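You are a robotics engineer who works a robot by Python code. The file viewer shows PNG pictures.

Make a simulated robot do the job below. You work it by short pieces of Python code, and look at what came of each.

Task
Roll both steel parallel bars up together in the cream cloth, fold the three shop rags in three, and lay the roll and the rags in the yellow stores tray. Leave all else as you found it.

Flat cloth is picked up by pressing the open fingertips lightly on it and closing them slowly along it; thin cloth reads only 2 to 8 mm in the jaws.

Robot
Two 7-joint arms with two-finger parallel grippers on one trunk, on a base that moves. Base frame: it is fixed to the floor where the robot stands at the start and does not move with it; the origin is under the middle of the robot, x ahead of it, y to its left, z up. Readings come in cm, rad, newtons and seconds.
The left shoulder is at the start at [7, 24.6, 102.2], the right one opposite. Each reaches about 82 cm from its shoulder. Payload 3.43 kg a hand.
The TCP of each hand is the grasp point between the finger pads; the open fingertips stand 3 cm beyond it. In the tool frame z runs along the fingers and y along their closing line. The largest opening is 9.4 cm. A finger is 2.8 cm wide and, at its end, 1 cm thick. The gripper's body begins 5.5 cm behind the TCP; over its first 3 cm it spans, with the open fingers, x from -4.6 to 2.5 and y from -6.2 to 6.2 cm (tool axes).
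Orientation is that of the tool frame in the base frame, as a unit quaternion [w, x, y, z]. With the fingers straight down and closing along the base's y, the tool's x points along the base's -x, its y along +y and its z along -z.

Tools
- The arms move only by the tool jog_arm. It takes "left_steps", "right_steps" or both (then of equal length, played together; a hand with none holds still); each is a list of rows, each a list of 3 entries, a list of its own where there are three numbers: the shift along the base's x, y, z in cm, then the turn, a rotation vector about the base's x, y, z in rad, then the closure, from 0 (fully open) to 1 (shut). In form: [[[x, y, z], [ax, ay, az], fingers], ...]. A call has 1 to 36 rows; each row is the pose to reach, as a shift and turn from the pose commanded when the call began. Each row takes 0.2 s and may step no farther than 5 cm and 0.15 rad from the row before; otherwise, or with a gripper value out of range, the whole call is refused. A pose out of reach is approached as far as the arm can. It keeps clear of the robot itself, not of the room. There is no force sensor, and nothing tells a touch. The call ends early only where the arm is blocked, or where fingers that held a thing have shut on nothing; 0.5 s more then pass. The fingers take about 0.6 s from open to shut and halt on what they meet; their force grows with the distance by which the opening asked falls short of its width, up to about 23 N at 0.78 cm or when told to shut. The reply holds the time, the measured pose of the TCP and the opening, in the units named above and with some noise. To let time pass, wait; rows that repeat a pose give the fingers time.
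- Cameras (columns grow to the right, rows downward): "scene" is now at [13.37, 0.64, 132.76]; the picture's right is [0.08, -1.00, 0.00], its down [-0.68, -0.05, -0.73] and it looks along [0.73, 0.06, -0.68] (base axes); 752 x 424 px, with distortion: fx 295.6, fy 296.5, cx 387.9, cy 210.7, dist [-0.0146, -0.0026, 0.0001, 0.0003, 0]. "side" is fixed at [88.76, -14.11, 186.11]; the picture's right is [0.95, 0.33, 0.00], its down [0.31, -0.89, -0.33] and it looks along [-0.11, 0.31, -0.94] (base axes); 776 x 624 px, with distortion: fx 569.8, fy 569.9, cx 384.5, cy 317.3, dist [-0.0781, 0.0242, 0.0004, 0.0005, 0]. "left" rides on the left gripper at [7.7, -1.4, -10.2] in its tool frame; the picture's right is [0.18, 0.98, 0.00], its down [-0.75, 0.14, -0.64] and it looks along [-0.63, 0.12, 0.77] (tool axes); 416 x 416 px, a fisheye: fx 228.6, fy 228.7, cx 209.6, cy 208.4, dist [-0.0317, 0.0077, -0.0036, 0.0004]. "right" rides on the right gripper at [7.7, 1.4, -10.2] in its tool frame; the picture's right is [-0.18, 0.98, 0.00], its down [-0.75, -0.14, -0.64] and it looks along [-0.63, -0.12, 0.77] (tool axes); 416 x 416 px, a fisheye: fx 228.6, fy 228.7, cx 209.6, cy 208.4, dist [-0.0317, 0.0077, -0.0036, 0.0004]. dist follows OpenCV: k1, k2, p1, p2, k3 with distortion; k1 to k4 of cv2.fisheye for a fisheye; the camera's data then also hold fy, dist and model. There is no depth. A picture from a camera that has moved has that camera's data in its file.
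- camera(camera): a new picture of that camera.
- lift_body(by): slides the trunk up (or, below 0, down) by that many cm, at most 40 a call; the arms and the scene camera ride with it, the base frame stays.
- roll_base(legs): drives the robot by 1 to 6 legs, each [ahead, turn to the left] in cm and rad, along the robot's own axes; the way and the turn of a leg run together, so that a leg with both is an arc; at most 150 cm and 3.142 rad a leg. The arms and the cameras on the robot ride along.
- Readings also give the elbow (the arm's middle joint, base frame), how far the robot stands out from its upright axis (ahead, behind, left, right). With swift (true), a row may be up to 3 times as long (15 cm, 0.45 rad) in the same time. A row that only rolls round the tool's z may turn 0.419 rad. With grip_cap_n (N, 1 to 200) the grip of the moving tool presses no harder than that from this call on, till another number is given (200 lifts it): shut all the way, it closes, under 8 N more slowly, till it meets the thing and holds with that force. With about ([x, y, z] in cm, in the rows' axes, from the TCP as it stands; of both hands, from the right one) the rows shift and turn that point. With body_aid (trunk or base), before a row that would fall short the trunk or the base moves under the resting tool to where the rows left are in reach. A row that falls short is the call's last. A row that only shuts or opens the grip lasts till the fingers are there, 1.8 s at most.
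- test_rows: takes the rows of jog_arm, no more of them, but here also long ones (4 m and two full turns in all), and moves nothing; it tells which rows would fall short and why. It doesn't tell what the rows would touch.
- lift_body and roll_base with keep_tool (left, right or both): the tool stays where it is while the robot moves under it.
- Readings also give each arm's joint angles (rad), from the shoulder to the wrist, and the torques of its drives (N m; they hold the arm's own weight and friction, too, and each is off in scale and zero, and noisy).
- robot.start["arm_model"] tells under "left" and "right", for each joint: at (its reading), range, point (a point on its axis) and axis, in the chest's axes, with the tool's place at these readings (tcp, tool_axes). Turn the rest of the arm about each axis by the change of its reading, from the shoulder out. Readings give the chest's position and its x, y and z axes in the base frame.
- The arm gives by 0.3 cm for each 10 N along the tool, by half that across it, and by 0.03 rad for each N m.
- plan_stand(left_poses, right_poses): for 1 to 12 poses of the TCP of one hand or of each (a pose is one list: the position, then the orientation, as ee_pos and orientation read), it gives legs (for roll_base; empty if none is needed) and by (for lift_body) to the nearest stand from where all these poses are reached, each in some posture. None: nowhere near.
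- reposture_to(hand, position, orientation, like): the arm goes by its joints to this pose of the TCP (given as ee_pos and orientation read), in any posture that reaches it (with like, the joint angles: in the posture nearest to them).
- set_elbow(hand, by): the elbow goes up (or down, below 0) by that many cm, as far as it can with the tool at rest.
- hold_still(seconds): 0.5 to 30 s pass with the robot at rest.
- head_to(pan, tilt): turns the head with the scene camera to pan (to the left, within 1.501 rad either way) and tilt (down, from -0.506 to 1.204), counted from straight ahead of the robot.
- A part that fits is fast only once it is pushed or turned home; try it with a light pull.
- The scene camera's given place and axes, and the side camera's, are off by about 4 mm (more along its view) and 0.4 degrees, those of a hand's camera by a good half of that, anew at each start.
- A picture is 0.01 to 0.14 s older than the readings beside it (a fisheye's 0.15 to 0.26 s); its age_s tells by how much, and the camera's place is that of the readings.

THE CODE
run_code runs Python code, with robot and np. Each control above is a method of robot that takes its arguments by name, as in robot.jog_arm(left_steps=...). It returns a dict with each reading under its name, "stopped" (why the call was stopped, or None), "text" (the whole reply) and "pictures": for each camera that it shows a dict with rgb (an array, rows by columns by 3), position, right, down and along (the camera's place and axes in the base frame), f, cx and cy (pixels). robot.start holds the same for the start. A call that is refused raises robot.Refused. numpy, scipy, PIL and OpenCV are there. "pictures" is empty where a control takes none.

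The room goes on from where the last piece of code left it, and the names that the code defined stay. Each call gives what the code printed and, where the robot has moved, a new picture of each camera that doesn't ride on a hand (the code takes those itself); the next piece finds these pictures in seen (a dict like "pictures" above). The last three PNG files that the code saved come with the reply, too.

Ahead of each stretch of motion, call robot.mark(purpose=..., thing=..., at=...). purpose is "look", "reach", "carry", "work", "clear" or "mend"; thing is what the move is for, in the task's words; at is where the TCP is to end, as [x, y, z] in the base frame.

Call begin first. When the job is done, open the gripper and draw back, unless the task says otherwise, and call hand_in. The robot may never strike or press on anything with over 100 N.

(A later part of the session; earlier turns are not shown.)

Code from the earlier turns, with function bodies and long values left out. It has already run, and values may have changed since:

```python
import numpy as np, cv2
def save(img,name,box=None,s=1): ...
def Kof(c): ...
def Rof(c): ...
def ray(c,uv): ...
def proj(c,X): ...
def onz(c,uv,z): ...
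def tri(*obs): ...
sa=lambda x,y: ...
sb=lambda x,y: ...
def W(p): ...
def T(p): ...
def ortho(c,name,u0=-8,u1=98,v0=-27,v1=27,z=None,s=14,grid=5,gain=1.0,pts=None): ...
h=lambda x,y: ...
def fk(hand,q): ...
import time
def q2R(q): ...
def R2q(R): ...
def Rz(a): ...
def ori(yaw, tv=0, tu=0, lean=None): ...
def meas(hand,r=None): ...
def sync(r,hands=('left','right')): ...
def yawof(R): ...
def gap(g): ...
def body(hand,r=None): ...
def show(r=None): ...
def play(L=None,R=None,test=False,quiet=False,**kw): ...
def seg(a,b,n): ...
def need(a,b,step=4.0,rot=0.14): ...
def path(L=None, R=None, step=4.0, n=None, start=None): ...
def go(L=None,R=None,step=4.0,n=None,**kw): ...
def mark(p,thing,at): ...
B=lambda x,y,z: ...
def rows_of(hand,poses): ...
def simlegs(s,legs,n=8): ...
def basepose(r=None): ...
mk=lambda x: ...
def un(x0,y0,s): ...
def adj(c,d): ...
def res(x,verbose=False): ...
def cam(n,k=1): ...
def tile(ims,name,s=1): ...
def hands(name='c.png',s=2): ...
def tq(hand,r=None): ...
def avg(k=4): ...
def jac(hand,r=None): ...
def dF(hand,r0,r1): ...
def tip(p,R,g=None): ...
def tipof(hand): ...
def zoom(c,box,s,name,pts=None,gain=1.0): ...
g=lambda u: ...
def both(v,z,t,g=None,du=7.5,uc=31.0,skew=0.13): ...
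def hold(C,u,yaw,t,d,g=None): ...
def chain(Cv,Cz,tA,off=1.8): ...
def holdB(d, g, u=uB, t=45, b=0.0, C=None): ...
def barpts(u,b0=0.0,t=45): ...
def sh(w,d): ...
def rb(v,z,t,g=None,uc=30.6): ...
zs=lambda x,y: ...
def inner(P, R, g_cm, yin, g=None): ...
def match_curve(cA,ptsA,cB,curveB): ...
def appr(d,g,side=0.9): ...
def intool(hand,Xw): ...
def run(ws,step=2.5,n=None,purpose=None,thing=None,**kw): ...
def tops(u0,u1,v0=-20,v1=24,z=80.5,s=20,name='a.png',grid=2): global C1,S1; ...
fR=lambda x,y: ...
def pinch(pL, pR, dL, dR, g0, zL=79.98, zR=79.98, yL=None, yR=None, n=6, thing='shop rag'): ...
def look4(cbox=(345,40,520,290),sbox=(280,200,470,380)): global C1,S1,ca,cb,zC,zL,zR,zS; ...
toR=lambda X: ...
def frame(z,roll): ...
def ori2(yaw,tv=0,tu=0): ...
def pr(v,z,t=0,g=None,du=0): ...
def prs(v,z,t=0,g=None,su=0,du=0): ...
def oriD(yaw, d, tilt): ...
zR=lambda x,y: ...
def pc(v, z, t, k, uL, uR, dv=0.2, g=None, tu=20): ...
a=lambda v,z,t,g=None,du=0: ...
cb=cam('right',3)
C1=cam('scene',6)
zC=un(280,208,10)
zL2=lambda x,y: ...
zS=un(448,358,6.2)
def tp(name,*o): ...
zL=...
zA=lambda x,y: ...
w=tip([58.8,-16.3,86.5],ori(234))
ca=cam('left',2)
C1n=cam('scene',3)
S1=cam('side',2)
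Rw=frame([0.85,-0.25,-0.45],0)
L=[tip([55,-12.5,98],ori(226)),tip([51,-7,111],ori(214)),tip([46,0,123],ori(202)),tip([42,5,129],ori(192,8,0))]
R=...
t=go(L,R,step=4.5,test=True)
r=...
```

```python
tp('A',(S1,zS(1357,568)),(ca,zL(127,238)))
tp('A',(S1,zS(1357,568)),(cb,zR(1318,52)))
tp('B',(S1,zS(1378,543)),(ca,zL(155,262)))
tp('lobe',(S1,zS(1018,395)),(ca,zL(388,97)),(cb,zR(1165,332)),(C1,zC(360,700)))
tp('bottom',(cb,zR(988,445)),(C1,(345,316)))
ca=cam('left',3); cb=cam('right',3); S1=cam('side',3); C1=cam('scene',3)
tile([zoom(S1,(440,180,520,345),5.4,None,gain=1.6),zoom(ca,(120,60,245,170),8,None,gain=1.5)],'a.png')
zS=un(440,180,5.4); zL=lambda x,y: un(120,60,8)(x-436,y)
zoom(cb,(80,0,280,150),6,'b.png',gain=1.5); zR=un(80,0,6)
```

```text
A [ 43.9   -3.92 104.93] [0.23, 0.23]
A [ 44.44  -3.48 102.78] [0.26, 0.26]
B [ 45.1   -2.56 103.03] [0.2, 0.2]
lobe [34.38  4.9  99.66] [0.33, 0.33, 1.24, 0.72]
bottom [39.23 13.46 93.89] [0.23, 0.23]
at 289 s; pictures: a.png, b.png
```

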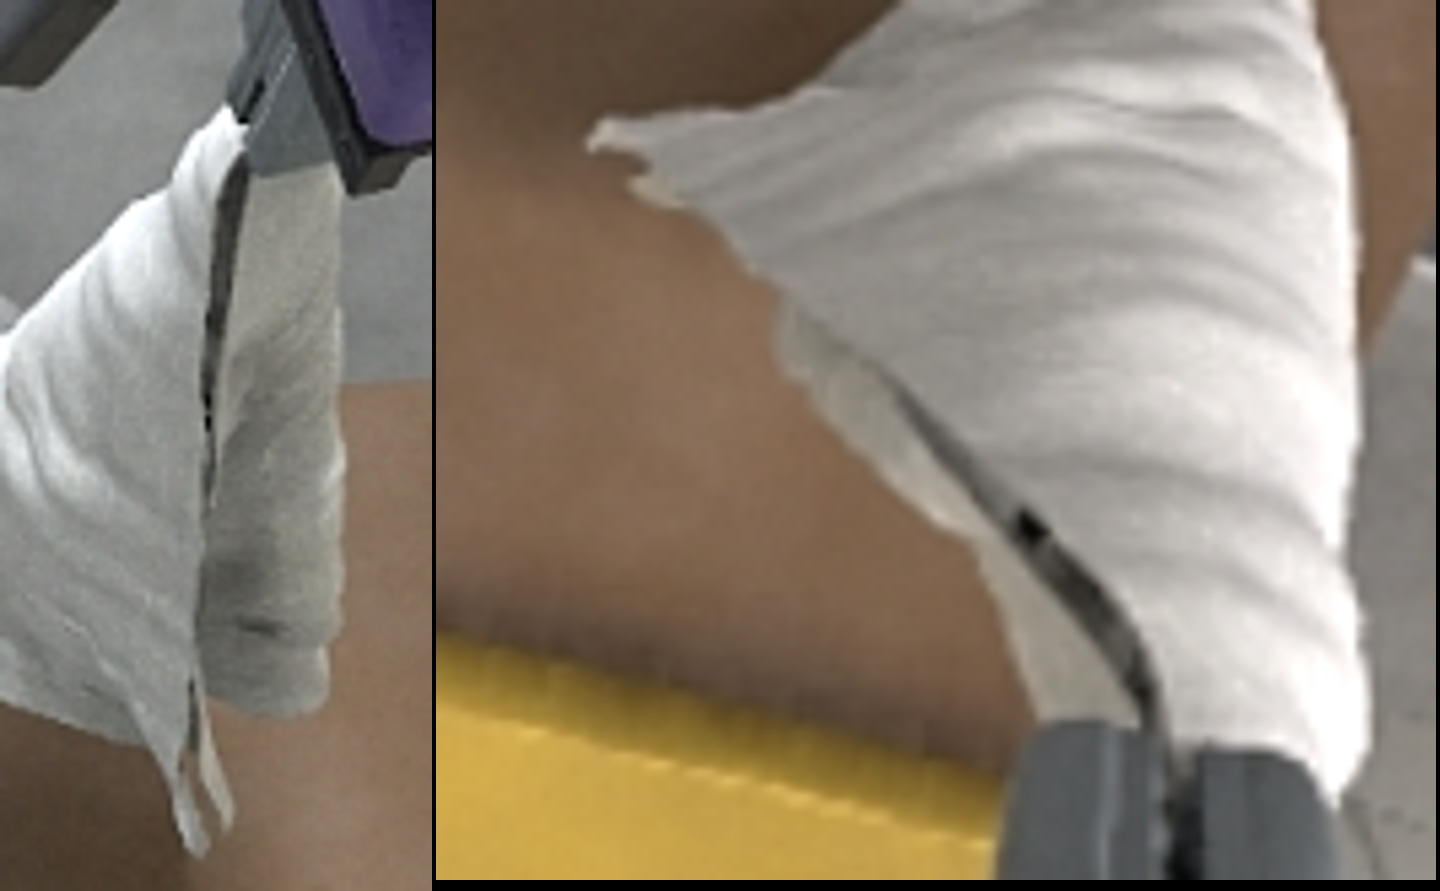

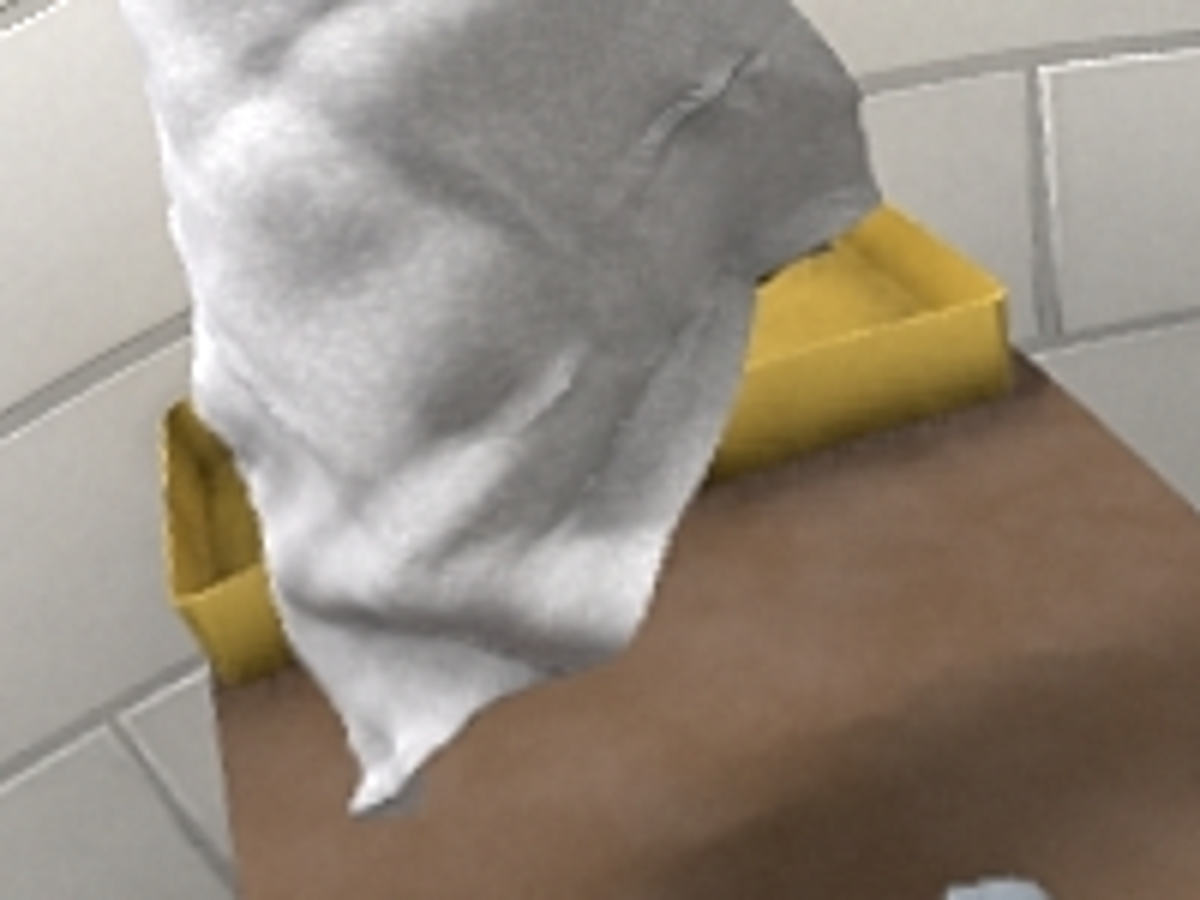

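```python
zA_=np.array([.71,.5,-.5]); zA_/=np.linalg.norm(zA_); Rg=frame(zA_,0); Ap=np.array([36.6,6.8,100.5])
L=[tip([43,8.5,127.5],ori(157,8,0)),tip([44,12,126],ori(122,8,0))]
R=[tip([25,4.5,104.5],frame([.86,.13,-.48],0),gap(3.5)),tip(Ap-7*zA_,Rg,gap(3))]
t=go(L,R,step=4.5,test=True)
if 'every row' in t['text']:
    mark('reach','white shop rag',R[-1][0]); r=go(L,R,step=3.0,n=[6,6])
    look4((290,110,465,360),(350,190,540,370))
```

```text
test: 10 rows; every row is in reach
t 292.1 stopped: None
  left tcp [ 43.98  11.67 128.98] err [-0.02  0.09  0.01] yaw 122 z [ 0.    0.14 -0.99] gap 0.15 elbow [ 73.27  21.47 137.5 ] q [ 2.25  0.87  1.57  2.01  1.44  2.4  -2.21]
  right tcp [ 29.48   1.81 105.54] err [-0.04  0.    0.05] yaw 35 z [ 0.71  0.5  -0.5 ] gap 3.07 elbow [ -9.22  14.46 115.6 ] q [ 1.21  0.56  1.78  1.55  1.84  1.55 -1.85]
at 296 s; pictures: scene, side, a.png, b.png
```

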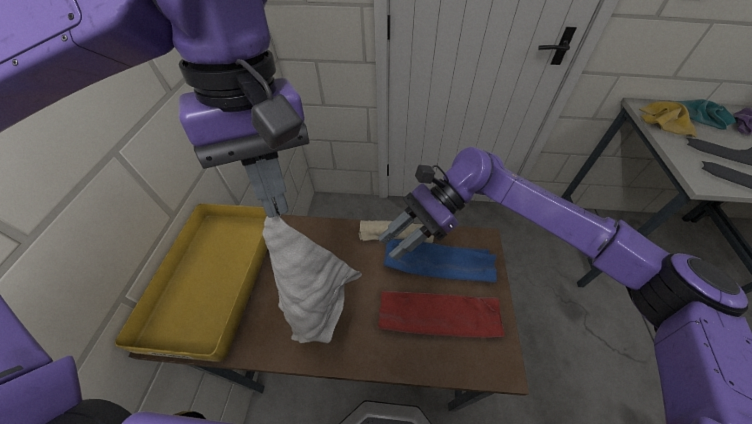

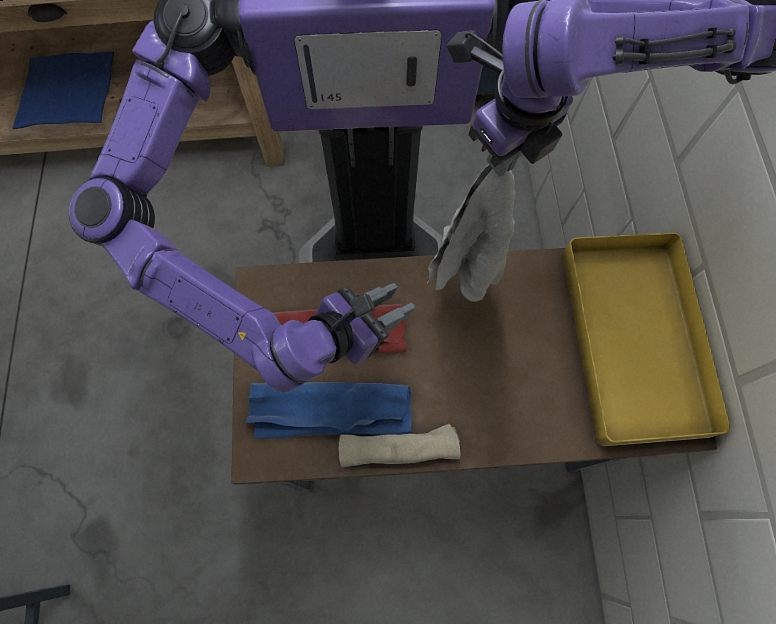

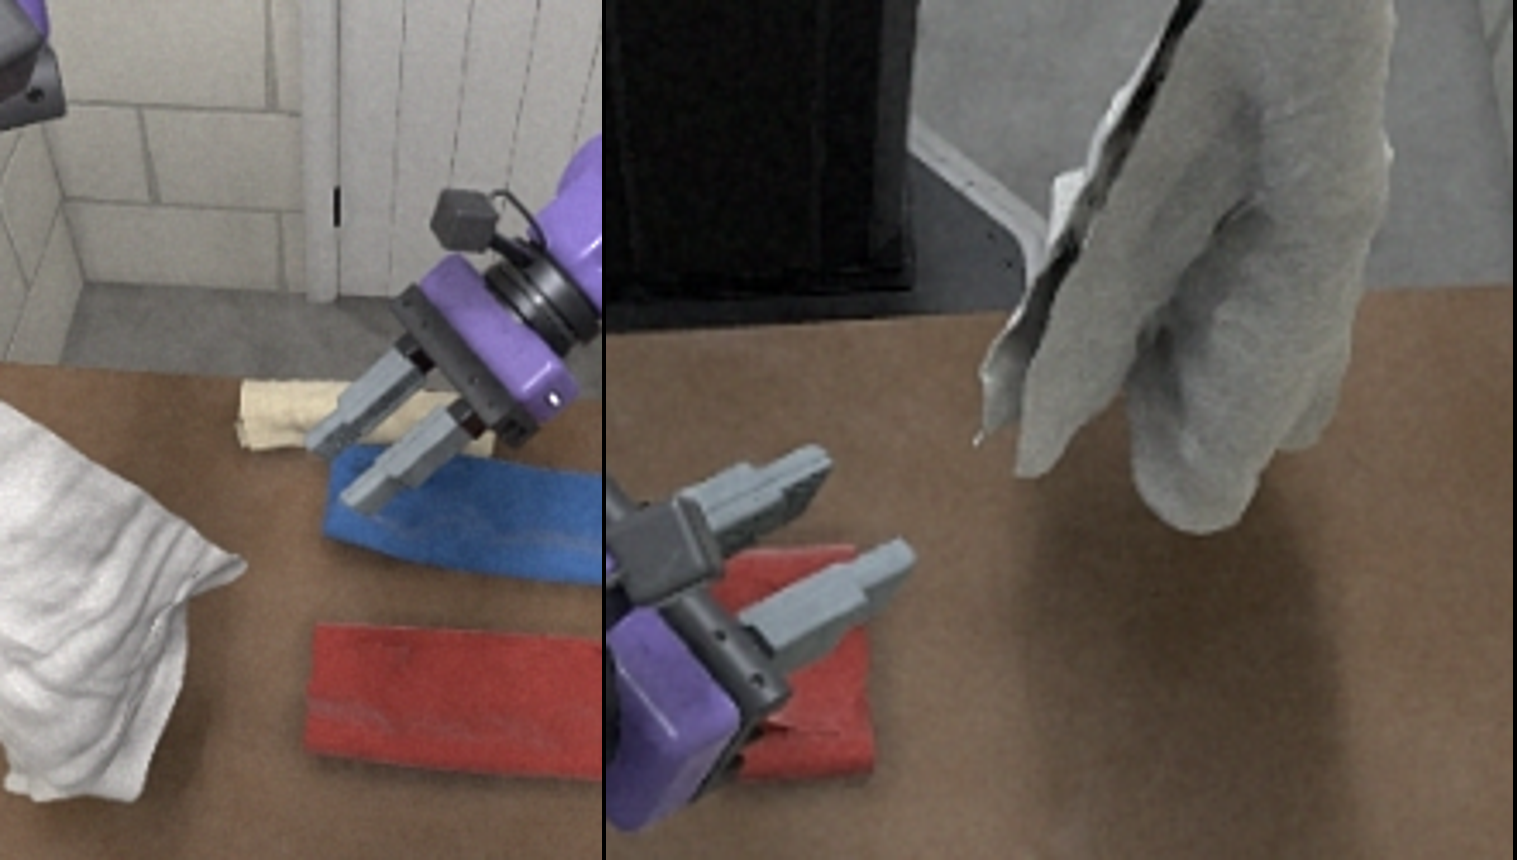

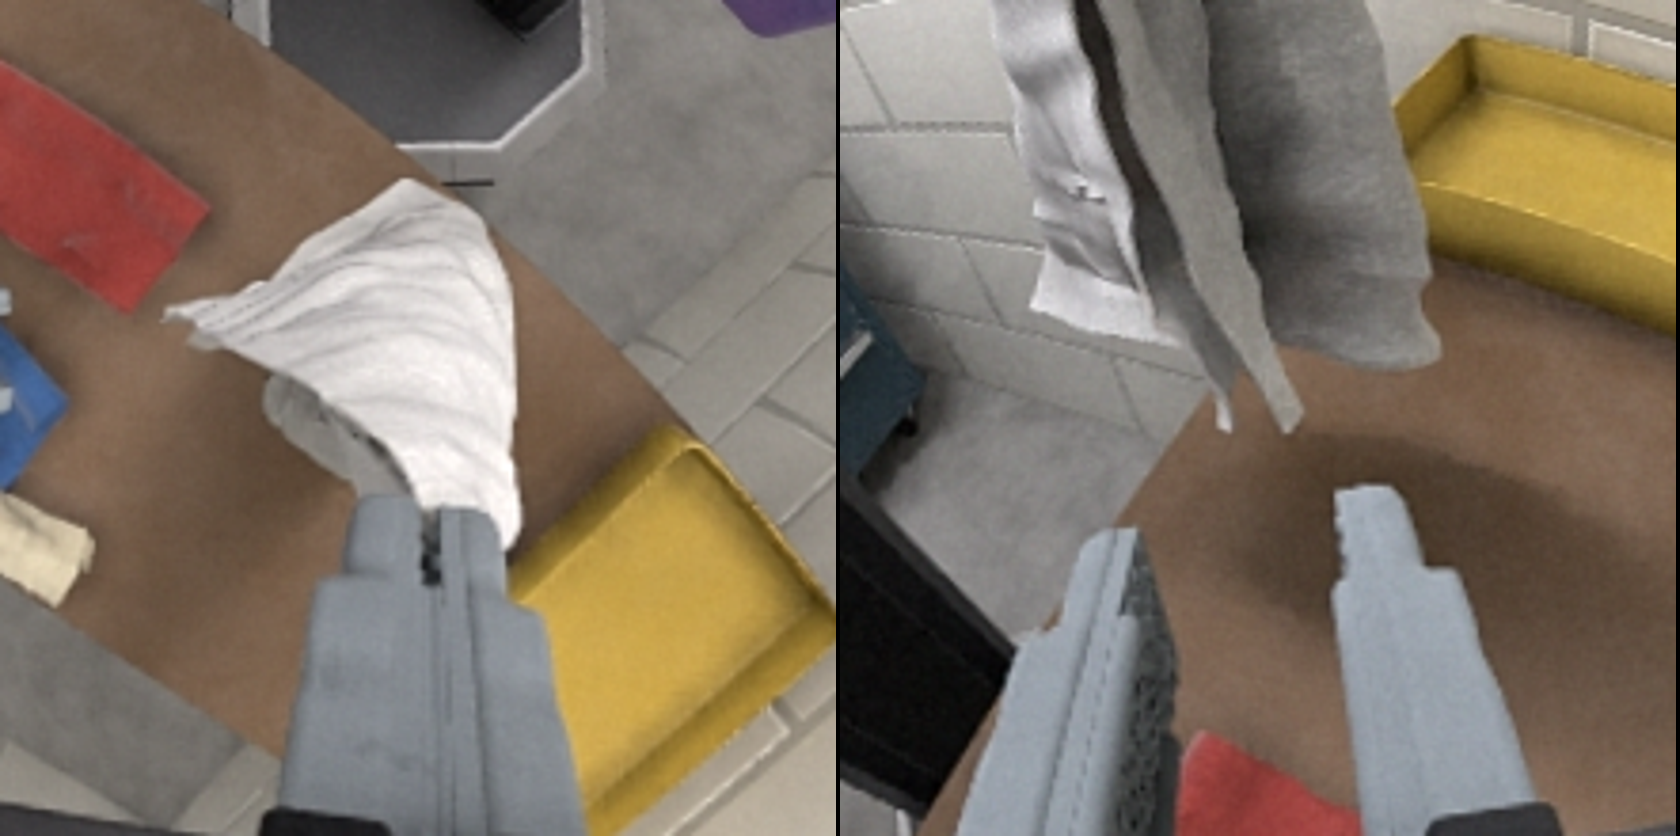

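```python
ca=cam('left',3); cb=cam('right',3); S1=cam('side',3); C1=cam('scene',3)
tile([zoom(cb,(165,50,235,145),9,None,gain=1.5),zoom(S1,(420,235,465,300),13,None,gain=1.5)],'a.png')
zR=un(165,50,9); zS=lambda x,y: un(420,235,13)(x-634,y)
tile([zoom(ca,(135,80,190,130),14,None,gain=1.3),zoom(C1,(325,250,370,300),14,None,gain=1.4)],'b.png')
zL=un(135,80,14); zC=lambda x,y: un(325,250,14)(x-774,y)
```

```text
at 296 s; pictures: a.png, b.png
```

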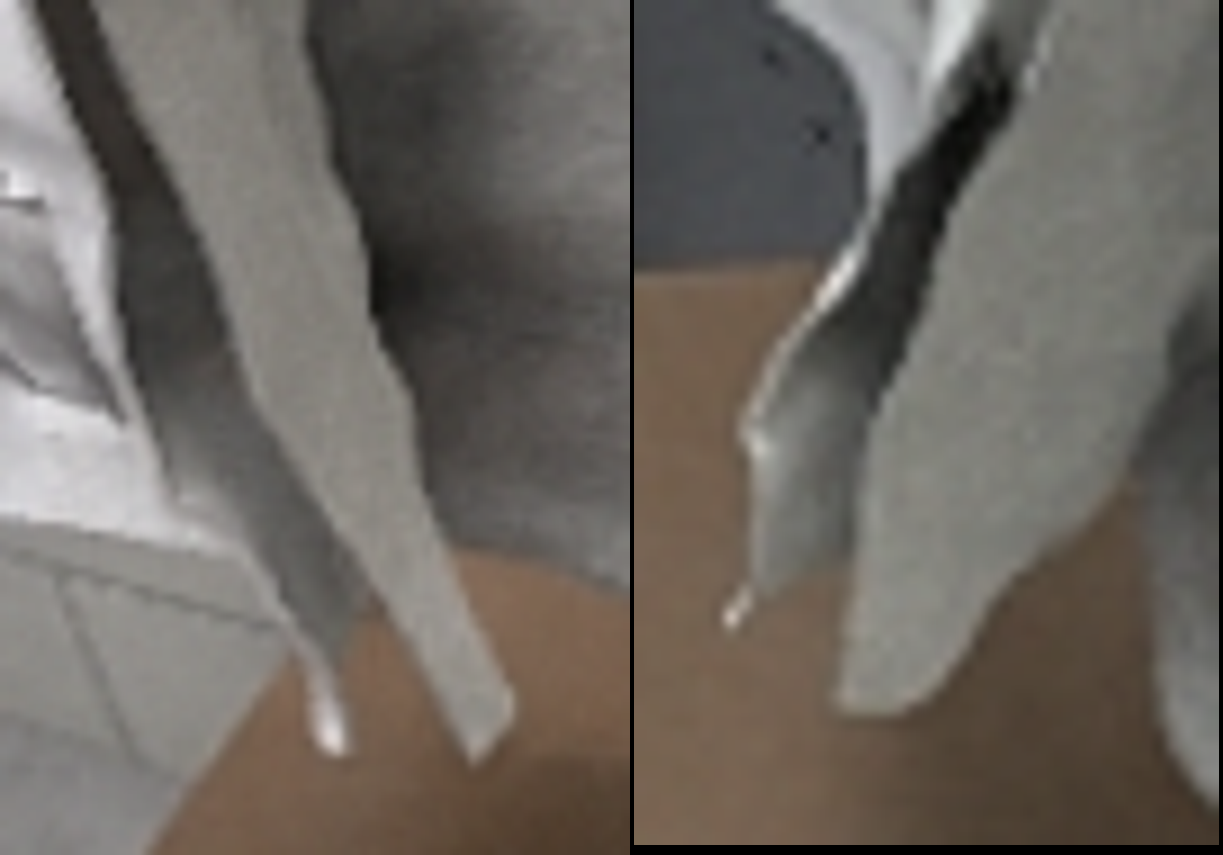

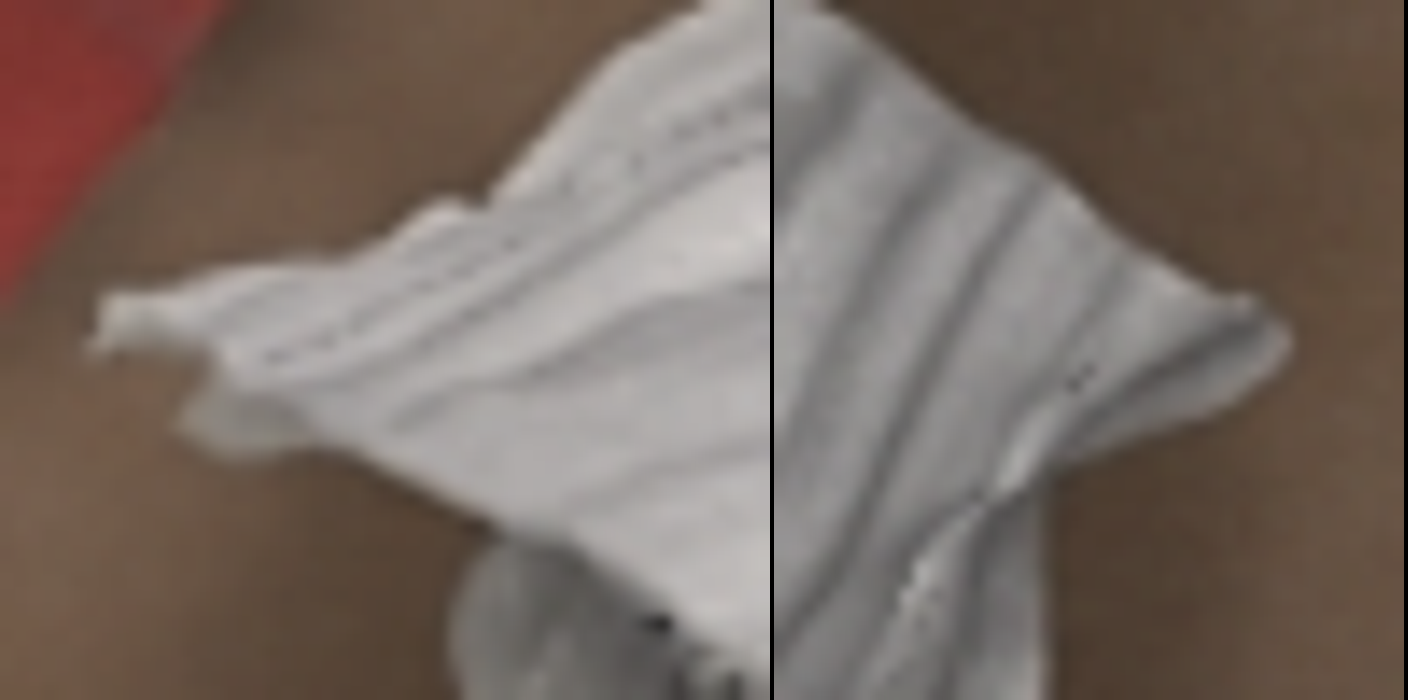

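```python
def tq2(name,*o):
    X,e=tri(*o); print(name,T(X),e,'tool',intool('right',X)); return T(X)
A=tq2('A',(cb,zR(338,755)),(S1,zS(728,630)),(ca,zL(90,350)),(C1,zC(1293,340)))
tq2('A rs',(cb,zR(338,755)),(S1,zS(728,630)))
tq2('A rl',(cb,zR(338,755)),(ca,zL(90,350)))
B=tq2('B',(cb,zR(474,765)),(S1,zS(838,712)),(ca,zL(178,428)))
tq2('B rs',(cb,zR(474,765)),(S1,zS(838,712)))
tq2('B2',(cb,zR(513,705)),(S1,zS(930,700)))
tq2('Akink',(cb,zR(172,495)),(S1,zS(748,435)),(ca,zL(222,350)))
def mc(cA,ptsA,cB,curveB):
    cu=np.array(curveB,float); t=np.linspace(0,len(cu)-1,300); cu=np.c_[np.interp(t,range(len(cu)),cu[:,0]),np.interp(t,range(len(cu)),cu[:,1])]
    for p in ptsA:
        best=min((tri((cA,p),(cB,q)) for q in cu),key=lambda o:sum(o[1])); print('  ',T(best[0]),best[1],'tool',intool('right',best[0]))
print('A hem'); mc(cb,[zR(*p) for p in [(300,650),(240,555),(172,495),(125,380),(108,200)]],ca,[zL(*p) for p in [(90,350),(130,335),(215,345),(230,385),(350,455),(490,525),(570,550)]])
print('B hem'); mc(cb,[zR(*p) for p in [(420,660),(370,580),(255,400),(200,230)]],S1,[zS(*p) for p in [(838,712),(860,560),(872,430),(930,270),(1000,100)]])
print('A low'); mc(C1,[zC(*p) for p in [(1210,412),(1060,468)]],ca,[zL(*p) for p in [(90,350),(110,295),(230,268),(340,262),(450,200),(490,200)]])
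print('B low'); mc(S1,[zS(*p) for p in [(1010,575),(1130,470)]],cb,[zR(*p) for p in [(513,705),(440,520),(410,400),(370,290)]])
```

```text
A [ 36.3    7.21 100.78] [0.27, 0.15, 0.18, 0.08] tool [ 0.19 -0.45  6.9 ]
A rs [ 36.45   7.67 100.01] [0.01, 0.01] tool [-0.28 -0.73  7.63]
A rl [ 36.23   7.16 100.67] [0.2, 0.2] tool [ 0.05 -0.44  6.89]
B [37.75  6.72 99.07] [0.23, 0.16, 0.21] tool [-0.84  0.8   8.54]
B rs [37.94  7.11 98.37] [0.03, 0.03] tool [-1.27  0.59  9.21]
B2 [39.18  7.35 97.98] [0.04, 0.04] tool [-1.03  1.12 10.41]
Akink [ 37.05   8.82 103.29] [0.35, 0.47, 0.8] tool [ 3.13 -1.34  7.  ]
A hem
   [ 36.61   7.71 101.65] [0.11, 0.11] tool [ 1.21 -0.68  6.94]
   [ 36.63   8.03 102.99] [0.17, 0.17] tool [ 2.47 -0.93  6.45]
   [ 36.54   8.3  103.95] [0.33, 0.33] tool [ 3.35 -1.21  6.05]
   [ 36.65   8.55 105.27] [0.28, 0.28] tool [ 4.62 -1.35  5.59]
   [ 36.89   8.65 107.07] [0.0, 0.0] tool [ 6.3  -1.29  4.92]
B hem
   [ 37.97   7.52 100.02] [0.0, 0.0] tool [0.3  0.27 8.62]
   [ 38.05   7.98 101.08] [0.0, 0.0] tool [ 1.38 -0.07  8.38]
   [ 38.13   8.9  103.43] [0.0, 0.0] tool [ 3.72 -0.77  7.73]
   [ 38.38   9.16 105.47] [0.0, 0.0] tool [ 5.66 -0.85  7.03]
A low
   [ 37.12   9.07 102.38] [0.0, 0.0] tool [ 2.45 -1.5   7.62]
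   [ 38.51  11.12 104.85] [0.0, 0.0] tool [ 5.74 -2.37  8.41]
B low
   [40.19  8.5  99.32] [0.0, 0.0] tool [ 0.88  0.75 11.03]
   [41.91  9.96 99.11] [0.0, 0.0] tool [ 1.81  0.56 13.08]
at 296 s; pictures: none, as the robot has not moved
```

```python
pR,RRt=meas('right'); t0=pR+3*RRt[:,2]
z2_=RRt[:,2]*np.cos(np.radians(12))+RRt[:,0]*np.sin(np.radians(12)); Rg=frame(z2_,0)
tg=t0+RRt@np.array([1.0,-0.65,8.0]); print(tg)
w=tip(tg-2.0*Rg[:,2],Rg,gap(2.0)); mark('reach','white shop rag',tip(tg,Rg)[0]); r=go(None,[w],step=2.0); time.sleep(1.5)
ca=cam('left',3); cb=cam('right',3); S1=cam('side',3); C1=cam('scene',3)
tile([zoom(cb,(165,80,245,175),9,None,gain=1.5),zoom(S1,(415,250,460,315),13,None,gain=1.5)],'a.png')
zR=un(165,80,9); zS=lambda x,y: un(415,250,13)(x-724,y)
tile([zoom(ca,(115,75,175,125),14,None,gain=1.3),zoom(C1,(340,250,385,300),14,None,gain=1.4)],'b.png')
zL=un(115,75,14); zC=lambda x,y: un(340,250,14)(x-844,y)
```

```text
[ 37.29   8.16 100.94]
t 297.5 stopped: None
  left tcp [ 44.02  11.6  129.04] err [0.02 0.02 0.07] yaw 122 z [ 0.    0.14 -0.99] gap 0.15 elbow [ 73.27  21.47 137.5 ] q [ 2.26  0.87  1.56  2.01  1.44  2.4  -2.21]
  right tcp [ 33.43   5.36 102.47] err [ 0.03 -0.04  0.  ] yaw 36 z [ 0.77  0.56 -0.3 ] gap 1.96 elbow [ -7.46  15.57 111.1 ] q [ 1.03  0.5   1.81  1.54  1.95  1.45 -1.92]
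at 298 s; pictures: scene, side, a.png, b.png
```

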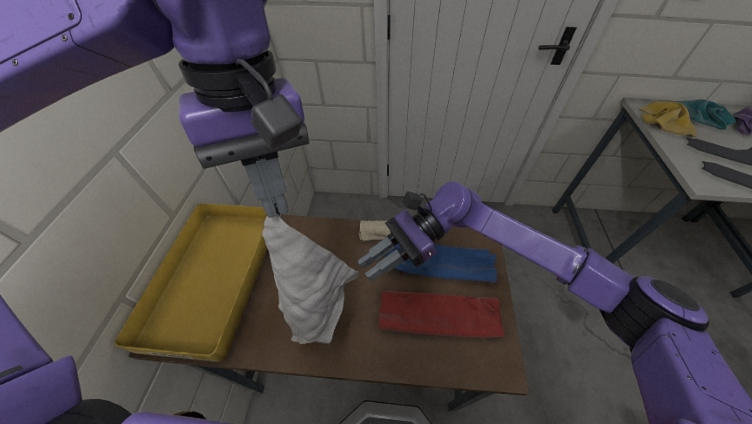

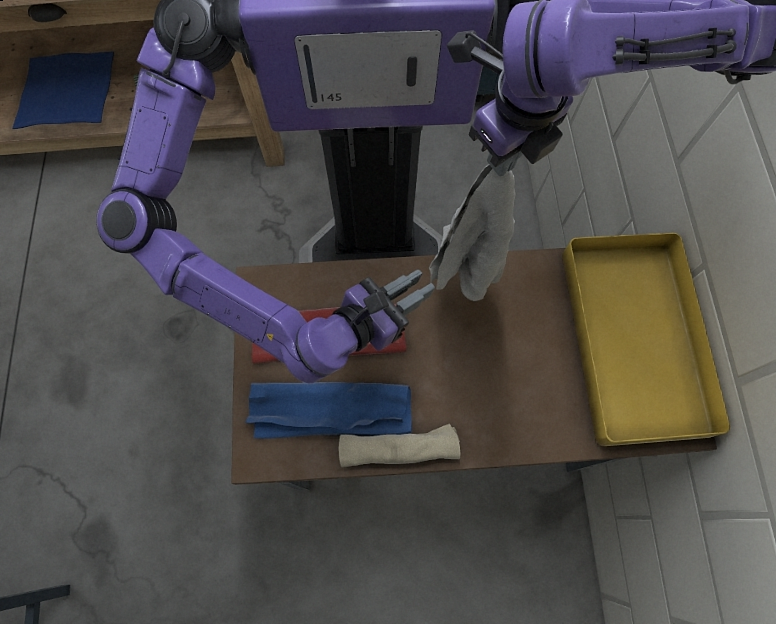

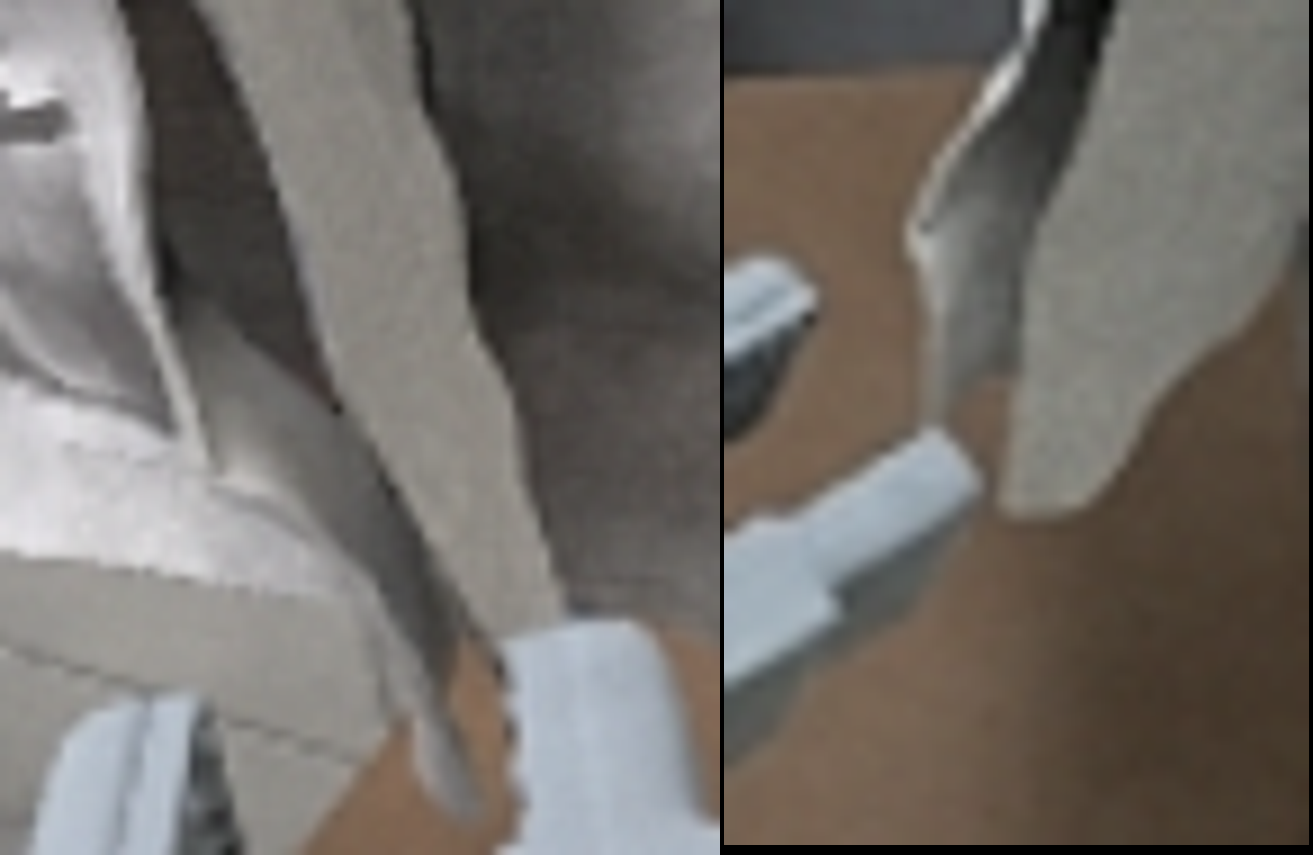

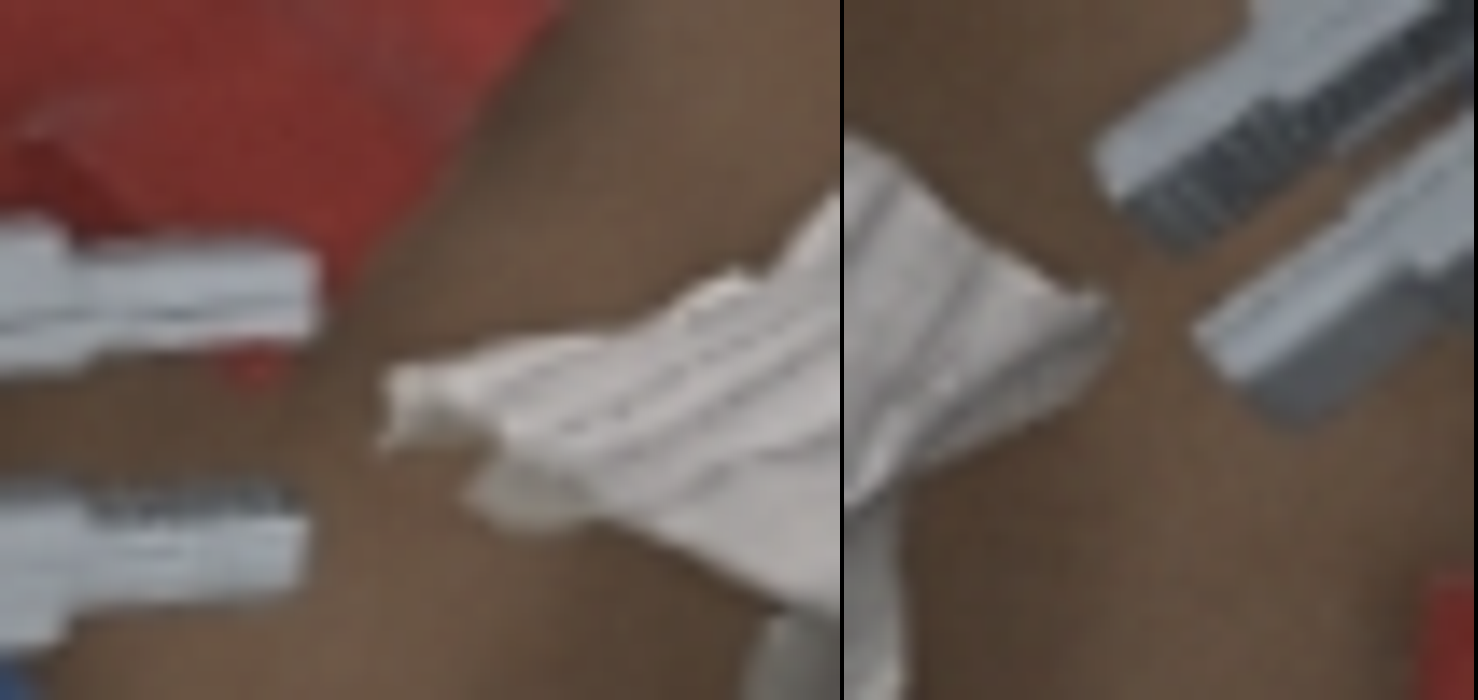

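```python
A=tq2('A',(cb,zR(470,825)),(ca,zL(380,448)),(C1,zC(1120,325)))
tq2('A rl',(cb,zR(470,825)),(ca,zL(380,448)))
tq2('A rc',(cb,zR(470,825)),(C1,zC(1120,325)))
tq2('kink',(cb,zR(213,475)),(S1,zS(912,235)))
tq2('kink',(cb,zR(213,475)),(ca,zL(505,445)))
tq2('B',(S1,zS(1000,515)),(ca,zL(463,495)))
tq2('f1',(cb,zR(200,695)),(ca,zL(320,335)),(C1,zC(1195,335)),(S1,zS(818,298)))
tq2('f2',(cb,zR(497,645)),(ca,zL(308,517)),(C1,zC(1118,205)),(S1,zS(935,428)))
print('A hem'); mc(cb,[zR(*p) for p in [(425,750),(385,640),(330,555)]],ca,[zL(*p) for p in [(380,448),(420,420),(490,430),(505,455)]])
print('B hem'); mc(cb,[zR(*p) for p in [(490,640),(420,540),(335,400)]],S1,[zS(*p) for p in [(1000,515),(1018,380),(1035,230),(1100,70)]])
```

```text
A [ 36.7    6.91 100.57] [0.25, 0.12, 0.19] tool [-0.73  0.65  0.97]
A rl [ 36.59   6.91 100.58] [0.17, 0.17] tool [-0.75  0.59  0.88]
A rc [ 36.71   6.99 100.53] [0.21, 0.21] tool [-0.75  0.6   1.03]
kink [ 36.68   8.85 103.48] [0.01, 0.01] tool [ 2.38 -0.93  1.15]
kink [ 37.48   8.72 103.25] [0.67, 0.67] tool [ 2.33 -0.35  1.77]
B [37.9   6.7  99.51] [0.01, 0.01] tool [-1.48  1.52  2.09]
f1 [ 35.43   8.13 102.92] [0.23, 0.14, 0.12, 0.21] tool [ 1.41 -1.07 -0.05]
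f2 [ 36.68   6.34 102.95] [0.28, 0.17, 0.15, 0.19] tool [ 1.43  1.11 -0.09]
A hem
   [ 36.84   7.5  100.91] [0.09, 0.09] tool [-0.27  0.26  1.3 ]
   [ 36.9    7.7  101.99] [0.07, 0.07] tool [0.82 0.13 1.13]
   [ 36.88   7.91 102.86] [0.14, 0.14] tool [ 1.68 -0.04  0.97]
B hem
   [ 38.06   7.73 100.89] [0.0, 0.0] tool [0.06 0.79 2.38]
   [ 38.15   8.3  101.76] [0.0, 0.0] tool [1.   0.38 2.5 ]
   [ 38.21   8.87 103.04] [0.0, 0.0] tool [ 2.34 -0.05  2.47]
at 298 s; pictures: none, as the robot has not moved
```

```python
pR,RRt=meas('right'); t0=pR+3*RRt[:,2]; tg=t0+RRt@np.array([0.25,0.15,2.3])
mark('reach','white shop rag',tip(tg,Rg)[0]); r=go(None,[tip(tg,Rg,gap(1.8)),tip(tg,Rg,1),None],n=[2,3,1],step=1.5,quiet=True); print(r['right_finger_gap'])
if r['right_finger_gap']>0.08:
    Lw=[tip([46,13,124.5],ori(135,8,0))]; Rw_=[tip(tg+[-2.0,1.5,2.5],frame([.8,.42,-.45],0))]
    mark('work','white shop rag',Rw_[-1][0]); r=go(Lw,Rw_,step=2.0); time.sleep(1)
ca=cam('left',2); cb=cam('right',2); S1=cam('side',2); C1=cam('scene',2)
tile([zoom(cb,(130,30,290,200),5,None,gain=1.5),zoom(S1,(390,150,550,330),4.7,None,gain=1.5)],'a.png')
```

```text
0.22
t 301.3 stopped: None
  left tcp [ 46.    12.67 127.55] err [0.   0.08 0.08] yaw 135 z [ 0.    0.14 -0.99] gap 0.15 elbow [ 75.28  22.91 136.1 ] q [ 2.25  0.96  1.56  2.1   1.42  2.4  -1.99]
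  right tcp [ 33.3    8.49 104.94] err [0. 0. 0.] yaw 28 z [ 0.79  0.42 -0.45] gap 0.22 elbow [-11.08  16.76 113.  ] q [ 1.08  0.64  1.81  1.86  1.84  1.2  -1.52]
at 303 s; pictures: scene, side, a.png
```

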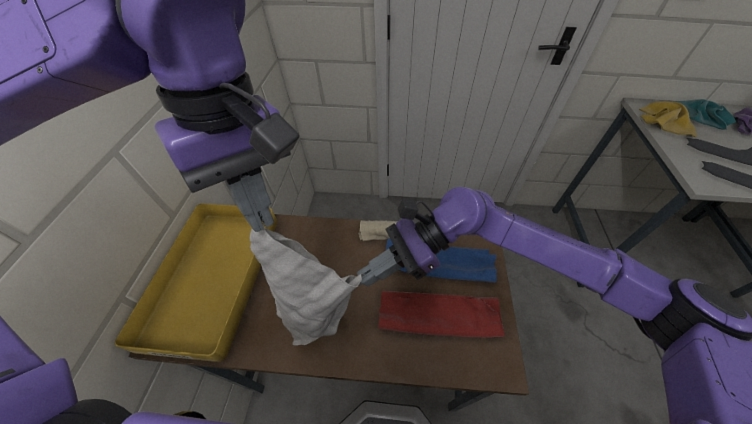

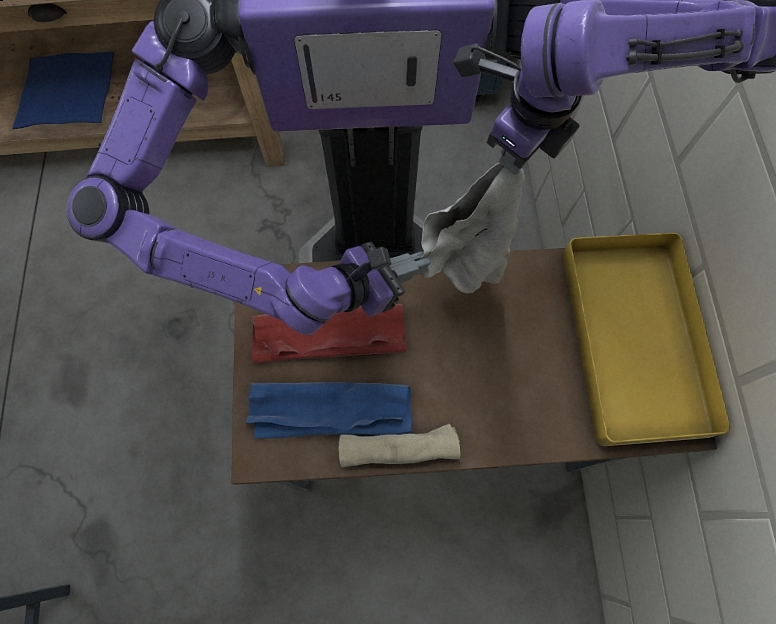

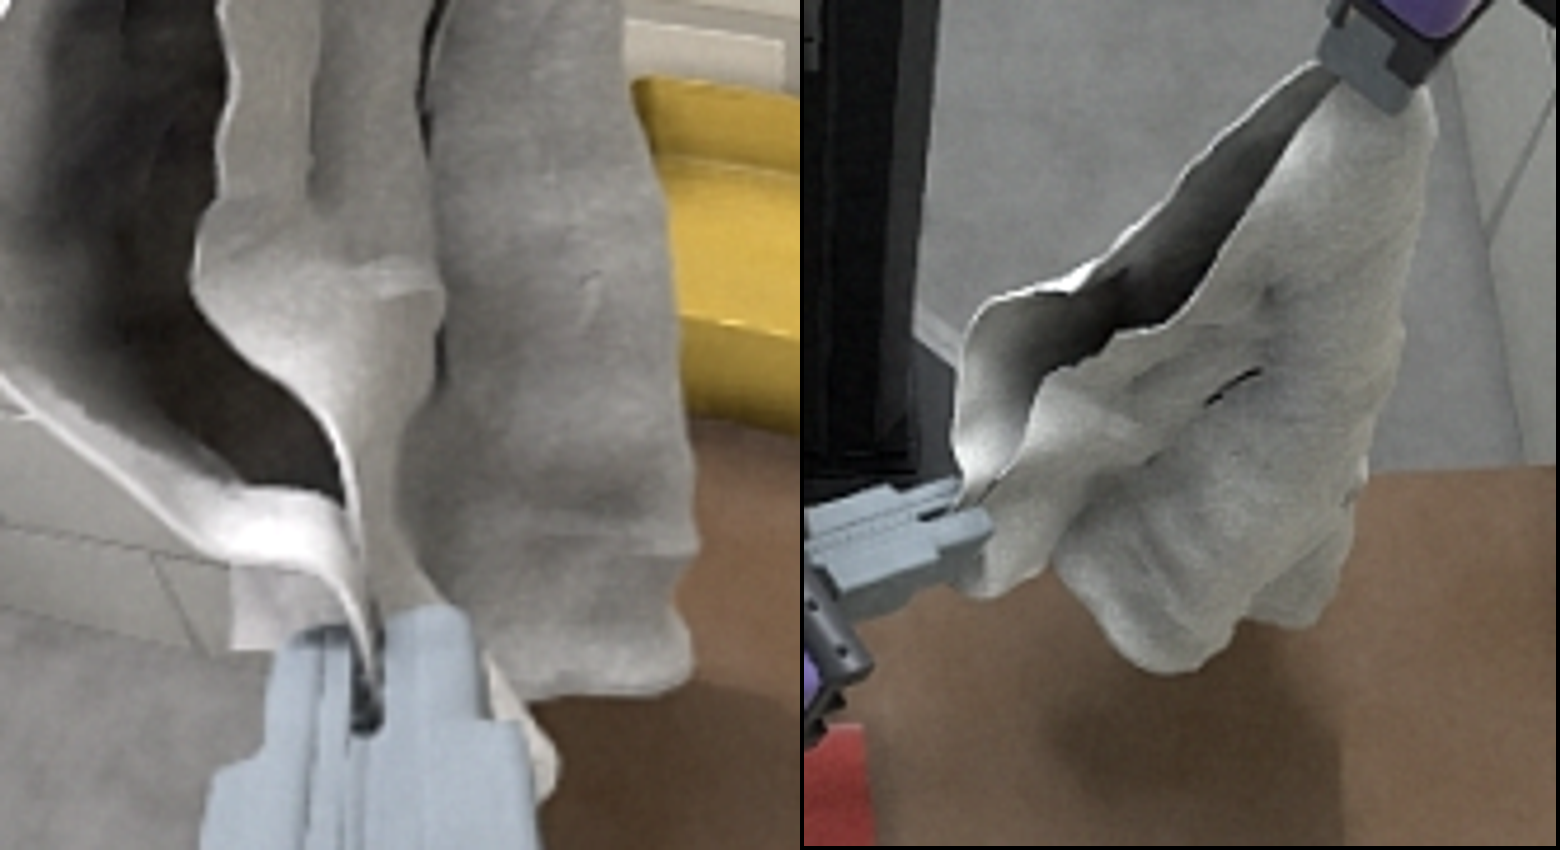

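```python
ca=cam('left',4); cb=cam('right',4); S1=cam('side',4); C1=cam('scene',4)
p=proj(ca,W(tip(tg+[-2.0,1.5,2.5],frame([.8,.42,-.45],0))[0]+3*frame([.8,.42,-.45],0)[:,2])); print(p)
tile([zoom(cb,(180,120,250,195),11,None,gain=1.3),zoom(S1,(408,230,453,285),15,None,gain=1.4)],'a.png')
tile([zoom(ca,(int(p[0]-30),int(p[1]-30),int(p[0]+45),int(p[1]+35)),12,None,gain=1.3),zoom(C1,(335,255,380,305),14,None,gain=1.4)],'b.png')
```

```text
[133.42  73.34]
at 303 s; pictures: a.png, b.png
```

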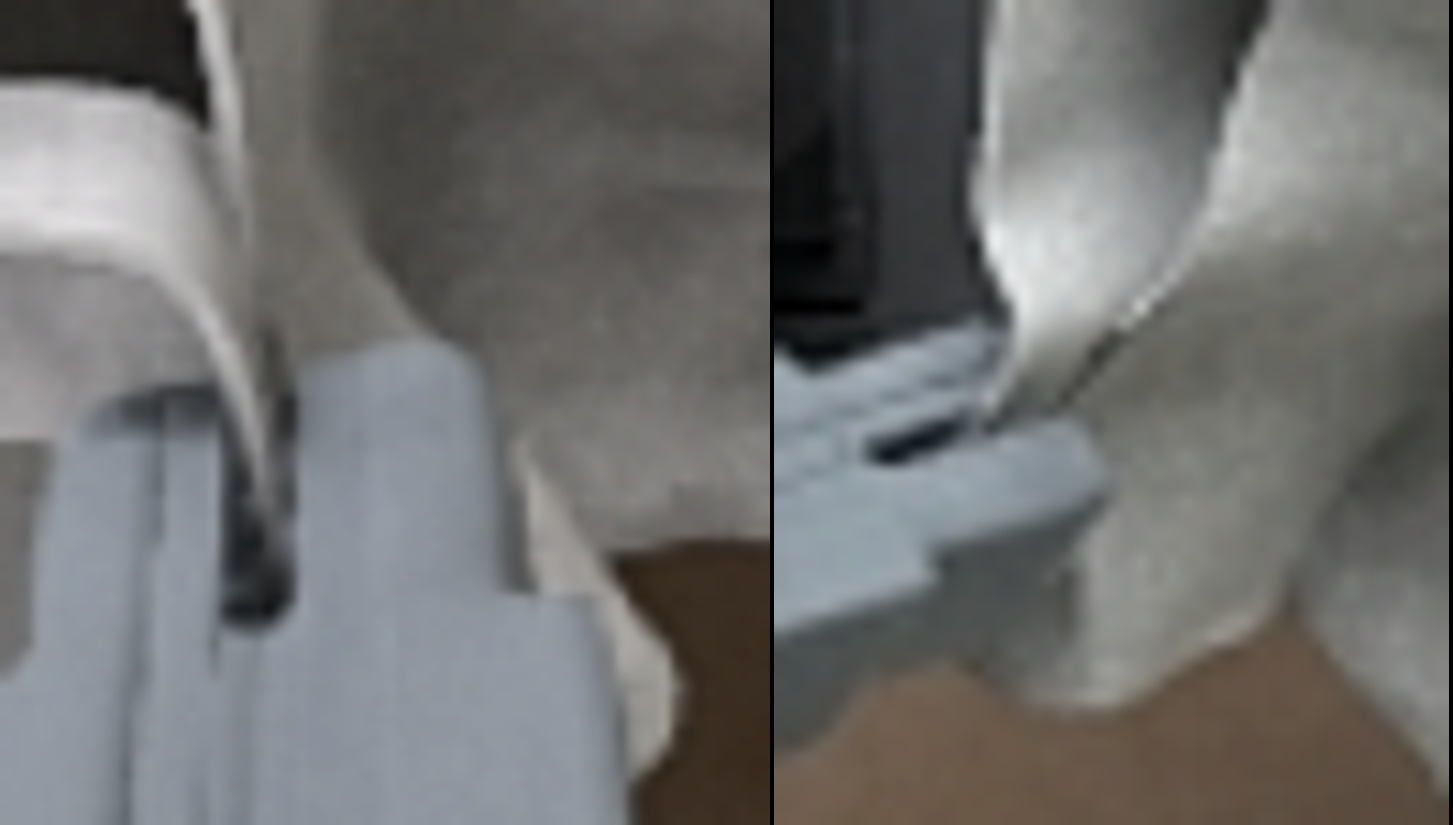

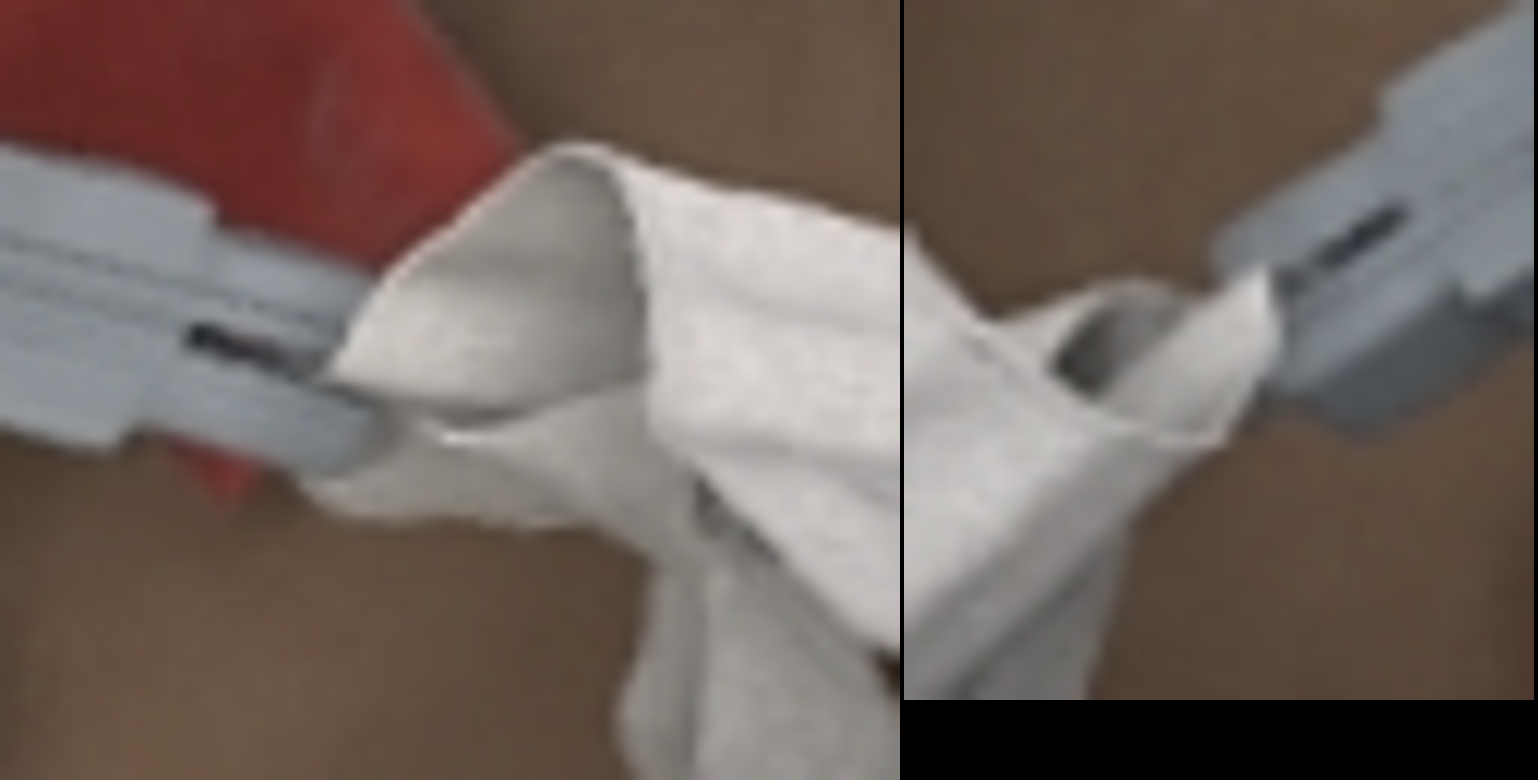

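```python
tg2=tg-0.6*Rg[:,2]
mark('mend','white shop rag',tip(tg2,Rg)[0])
r=go([tip([44,12,126],ori(122,8,0)),None,None],[tip(tg,Rg),tip(tg,Rg,gap(2.0)),tip(tg2,Rg)],step=2.0,n=[3,2,1]); time.sleep(2.5)
ca=cam('left',3); cb=cam('right',3); S1=cam('side',3); C1=cam('scene',3)
tile([zoom(cb,(165,100,245,195),9,None,gain=1.5),zoom(S1,(412,245,457,310),13,None,gain=1.5)],'a.png')
zR=un(165,100,9); zS=lambda x,y: un(412,245,13)(x-724,y)
tile([zoom(ca,(125,75,185,125),14,None,gain=1.3),zoom(C1,(335,250,380,300),14,None,gain=1.4)],'b.png')
zL=un(125,75,14); zC=lambda x,y: un(335,250,14)(x-844,y)
```

```text
t 306.2 stopped: None
  left tcp [ 43.96  11.66 129.08] err [-0.04  0.08  0.11] yaw 123 z [ 0.    0.14 -0.99] gap 0.15 elbow [ 73.33  21.34 137.3 ] q [ 2.24  0.87  1.59  2.01  1.42  2.41 -2.21]
  right tcp [ 34.88   6.26 102.26] err [0.   0.01 0.06] yaw 36 z [ 0.77  0.55 -0.31] gap 2.04 elbow [ -6.83  15.52 110.8 ] q [ 1.03  0.47  1.8   1.55  1.94  1.4  -1.88]
at 306 s; pictures: scene, side, a.png, b.png
```

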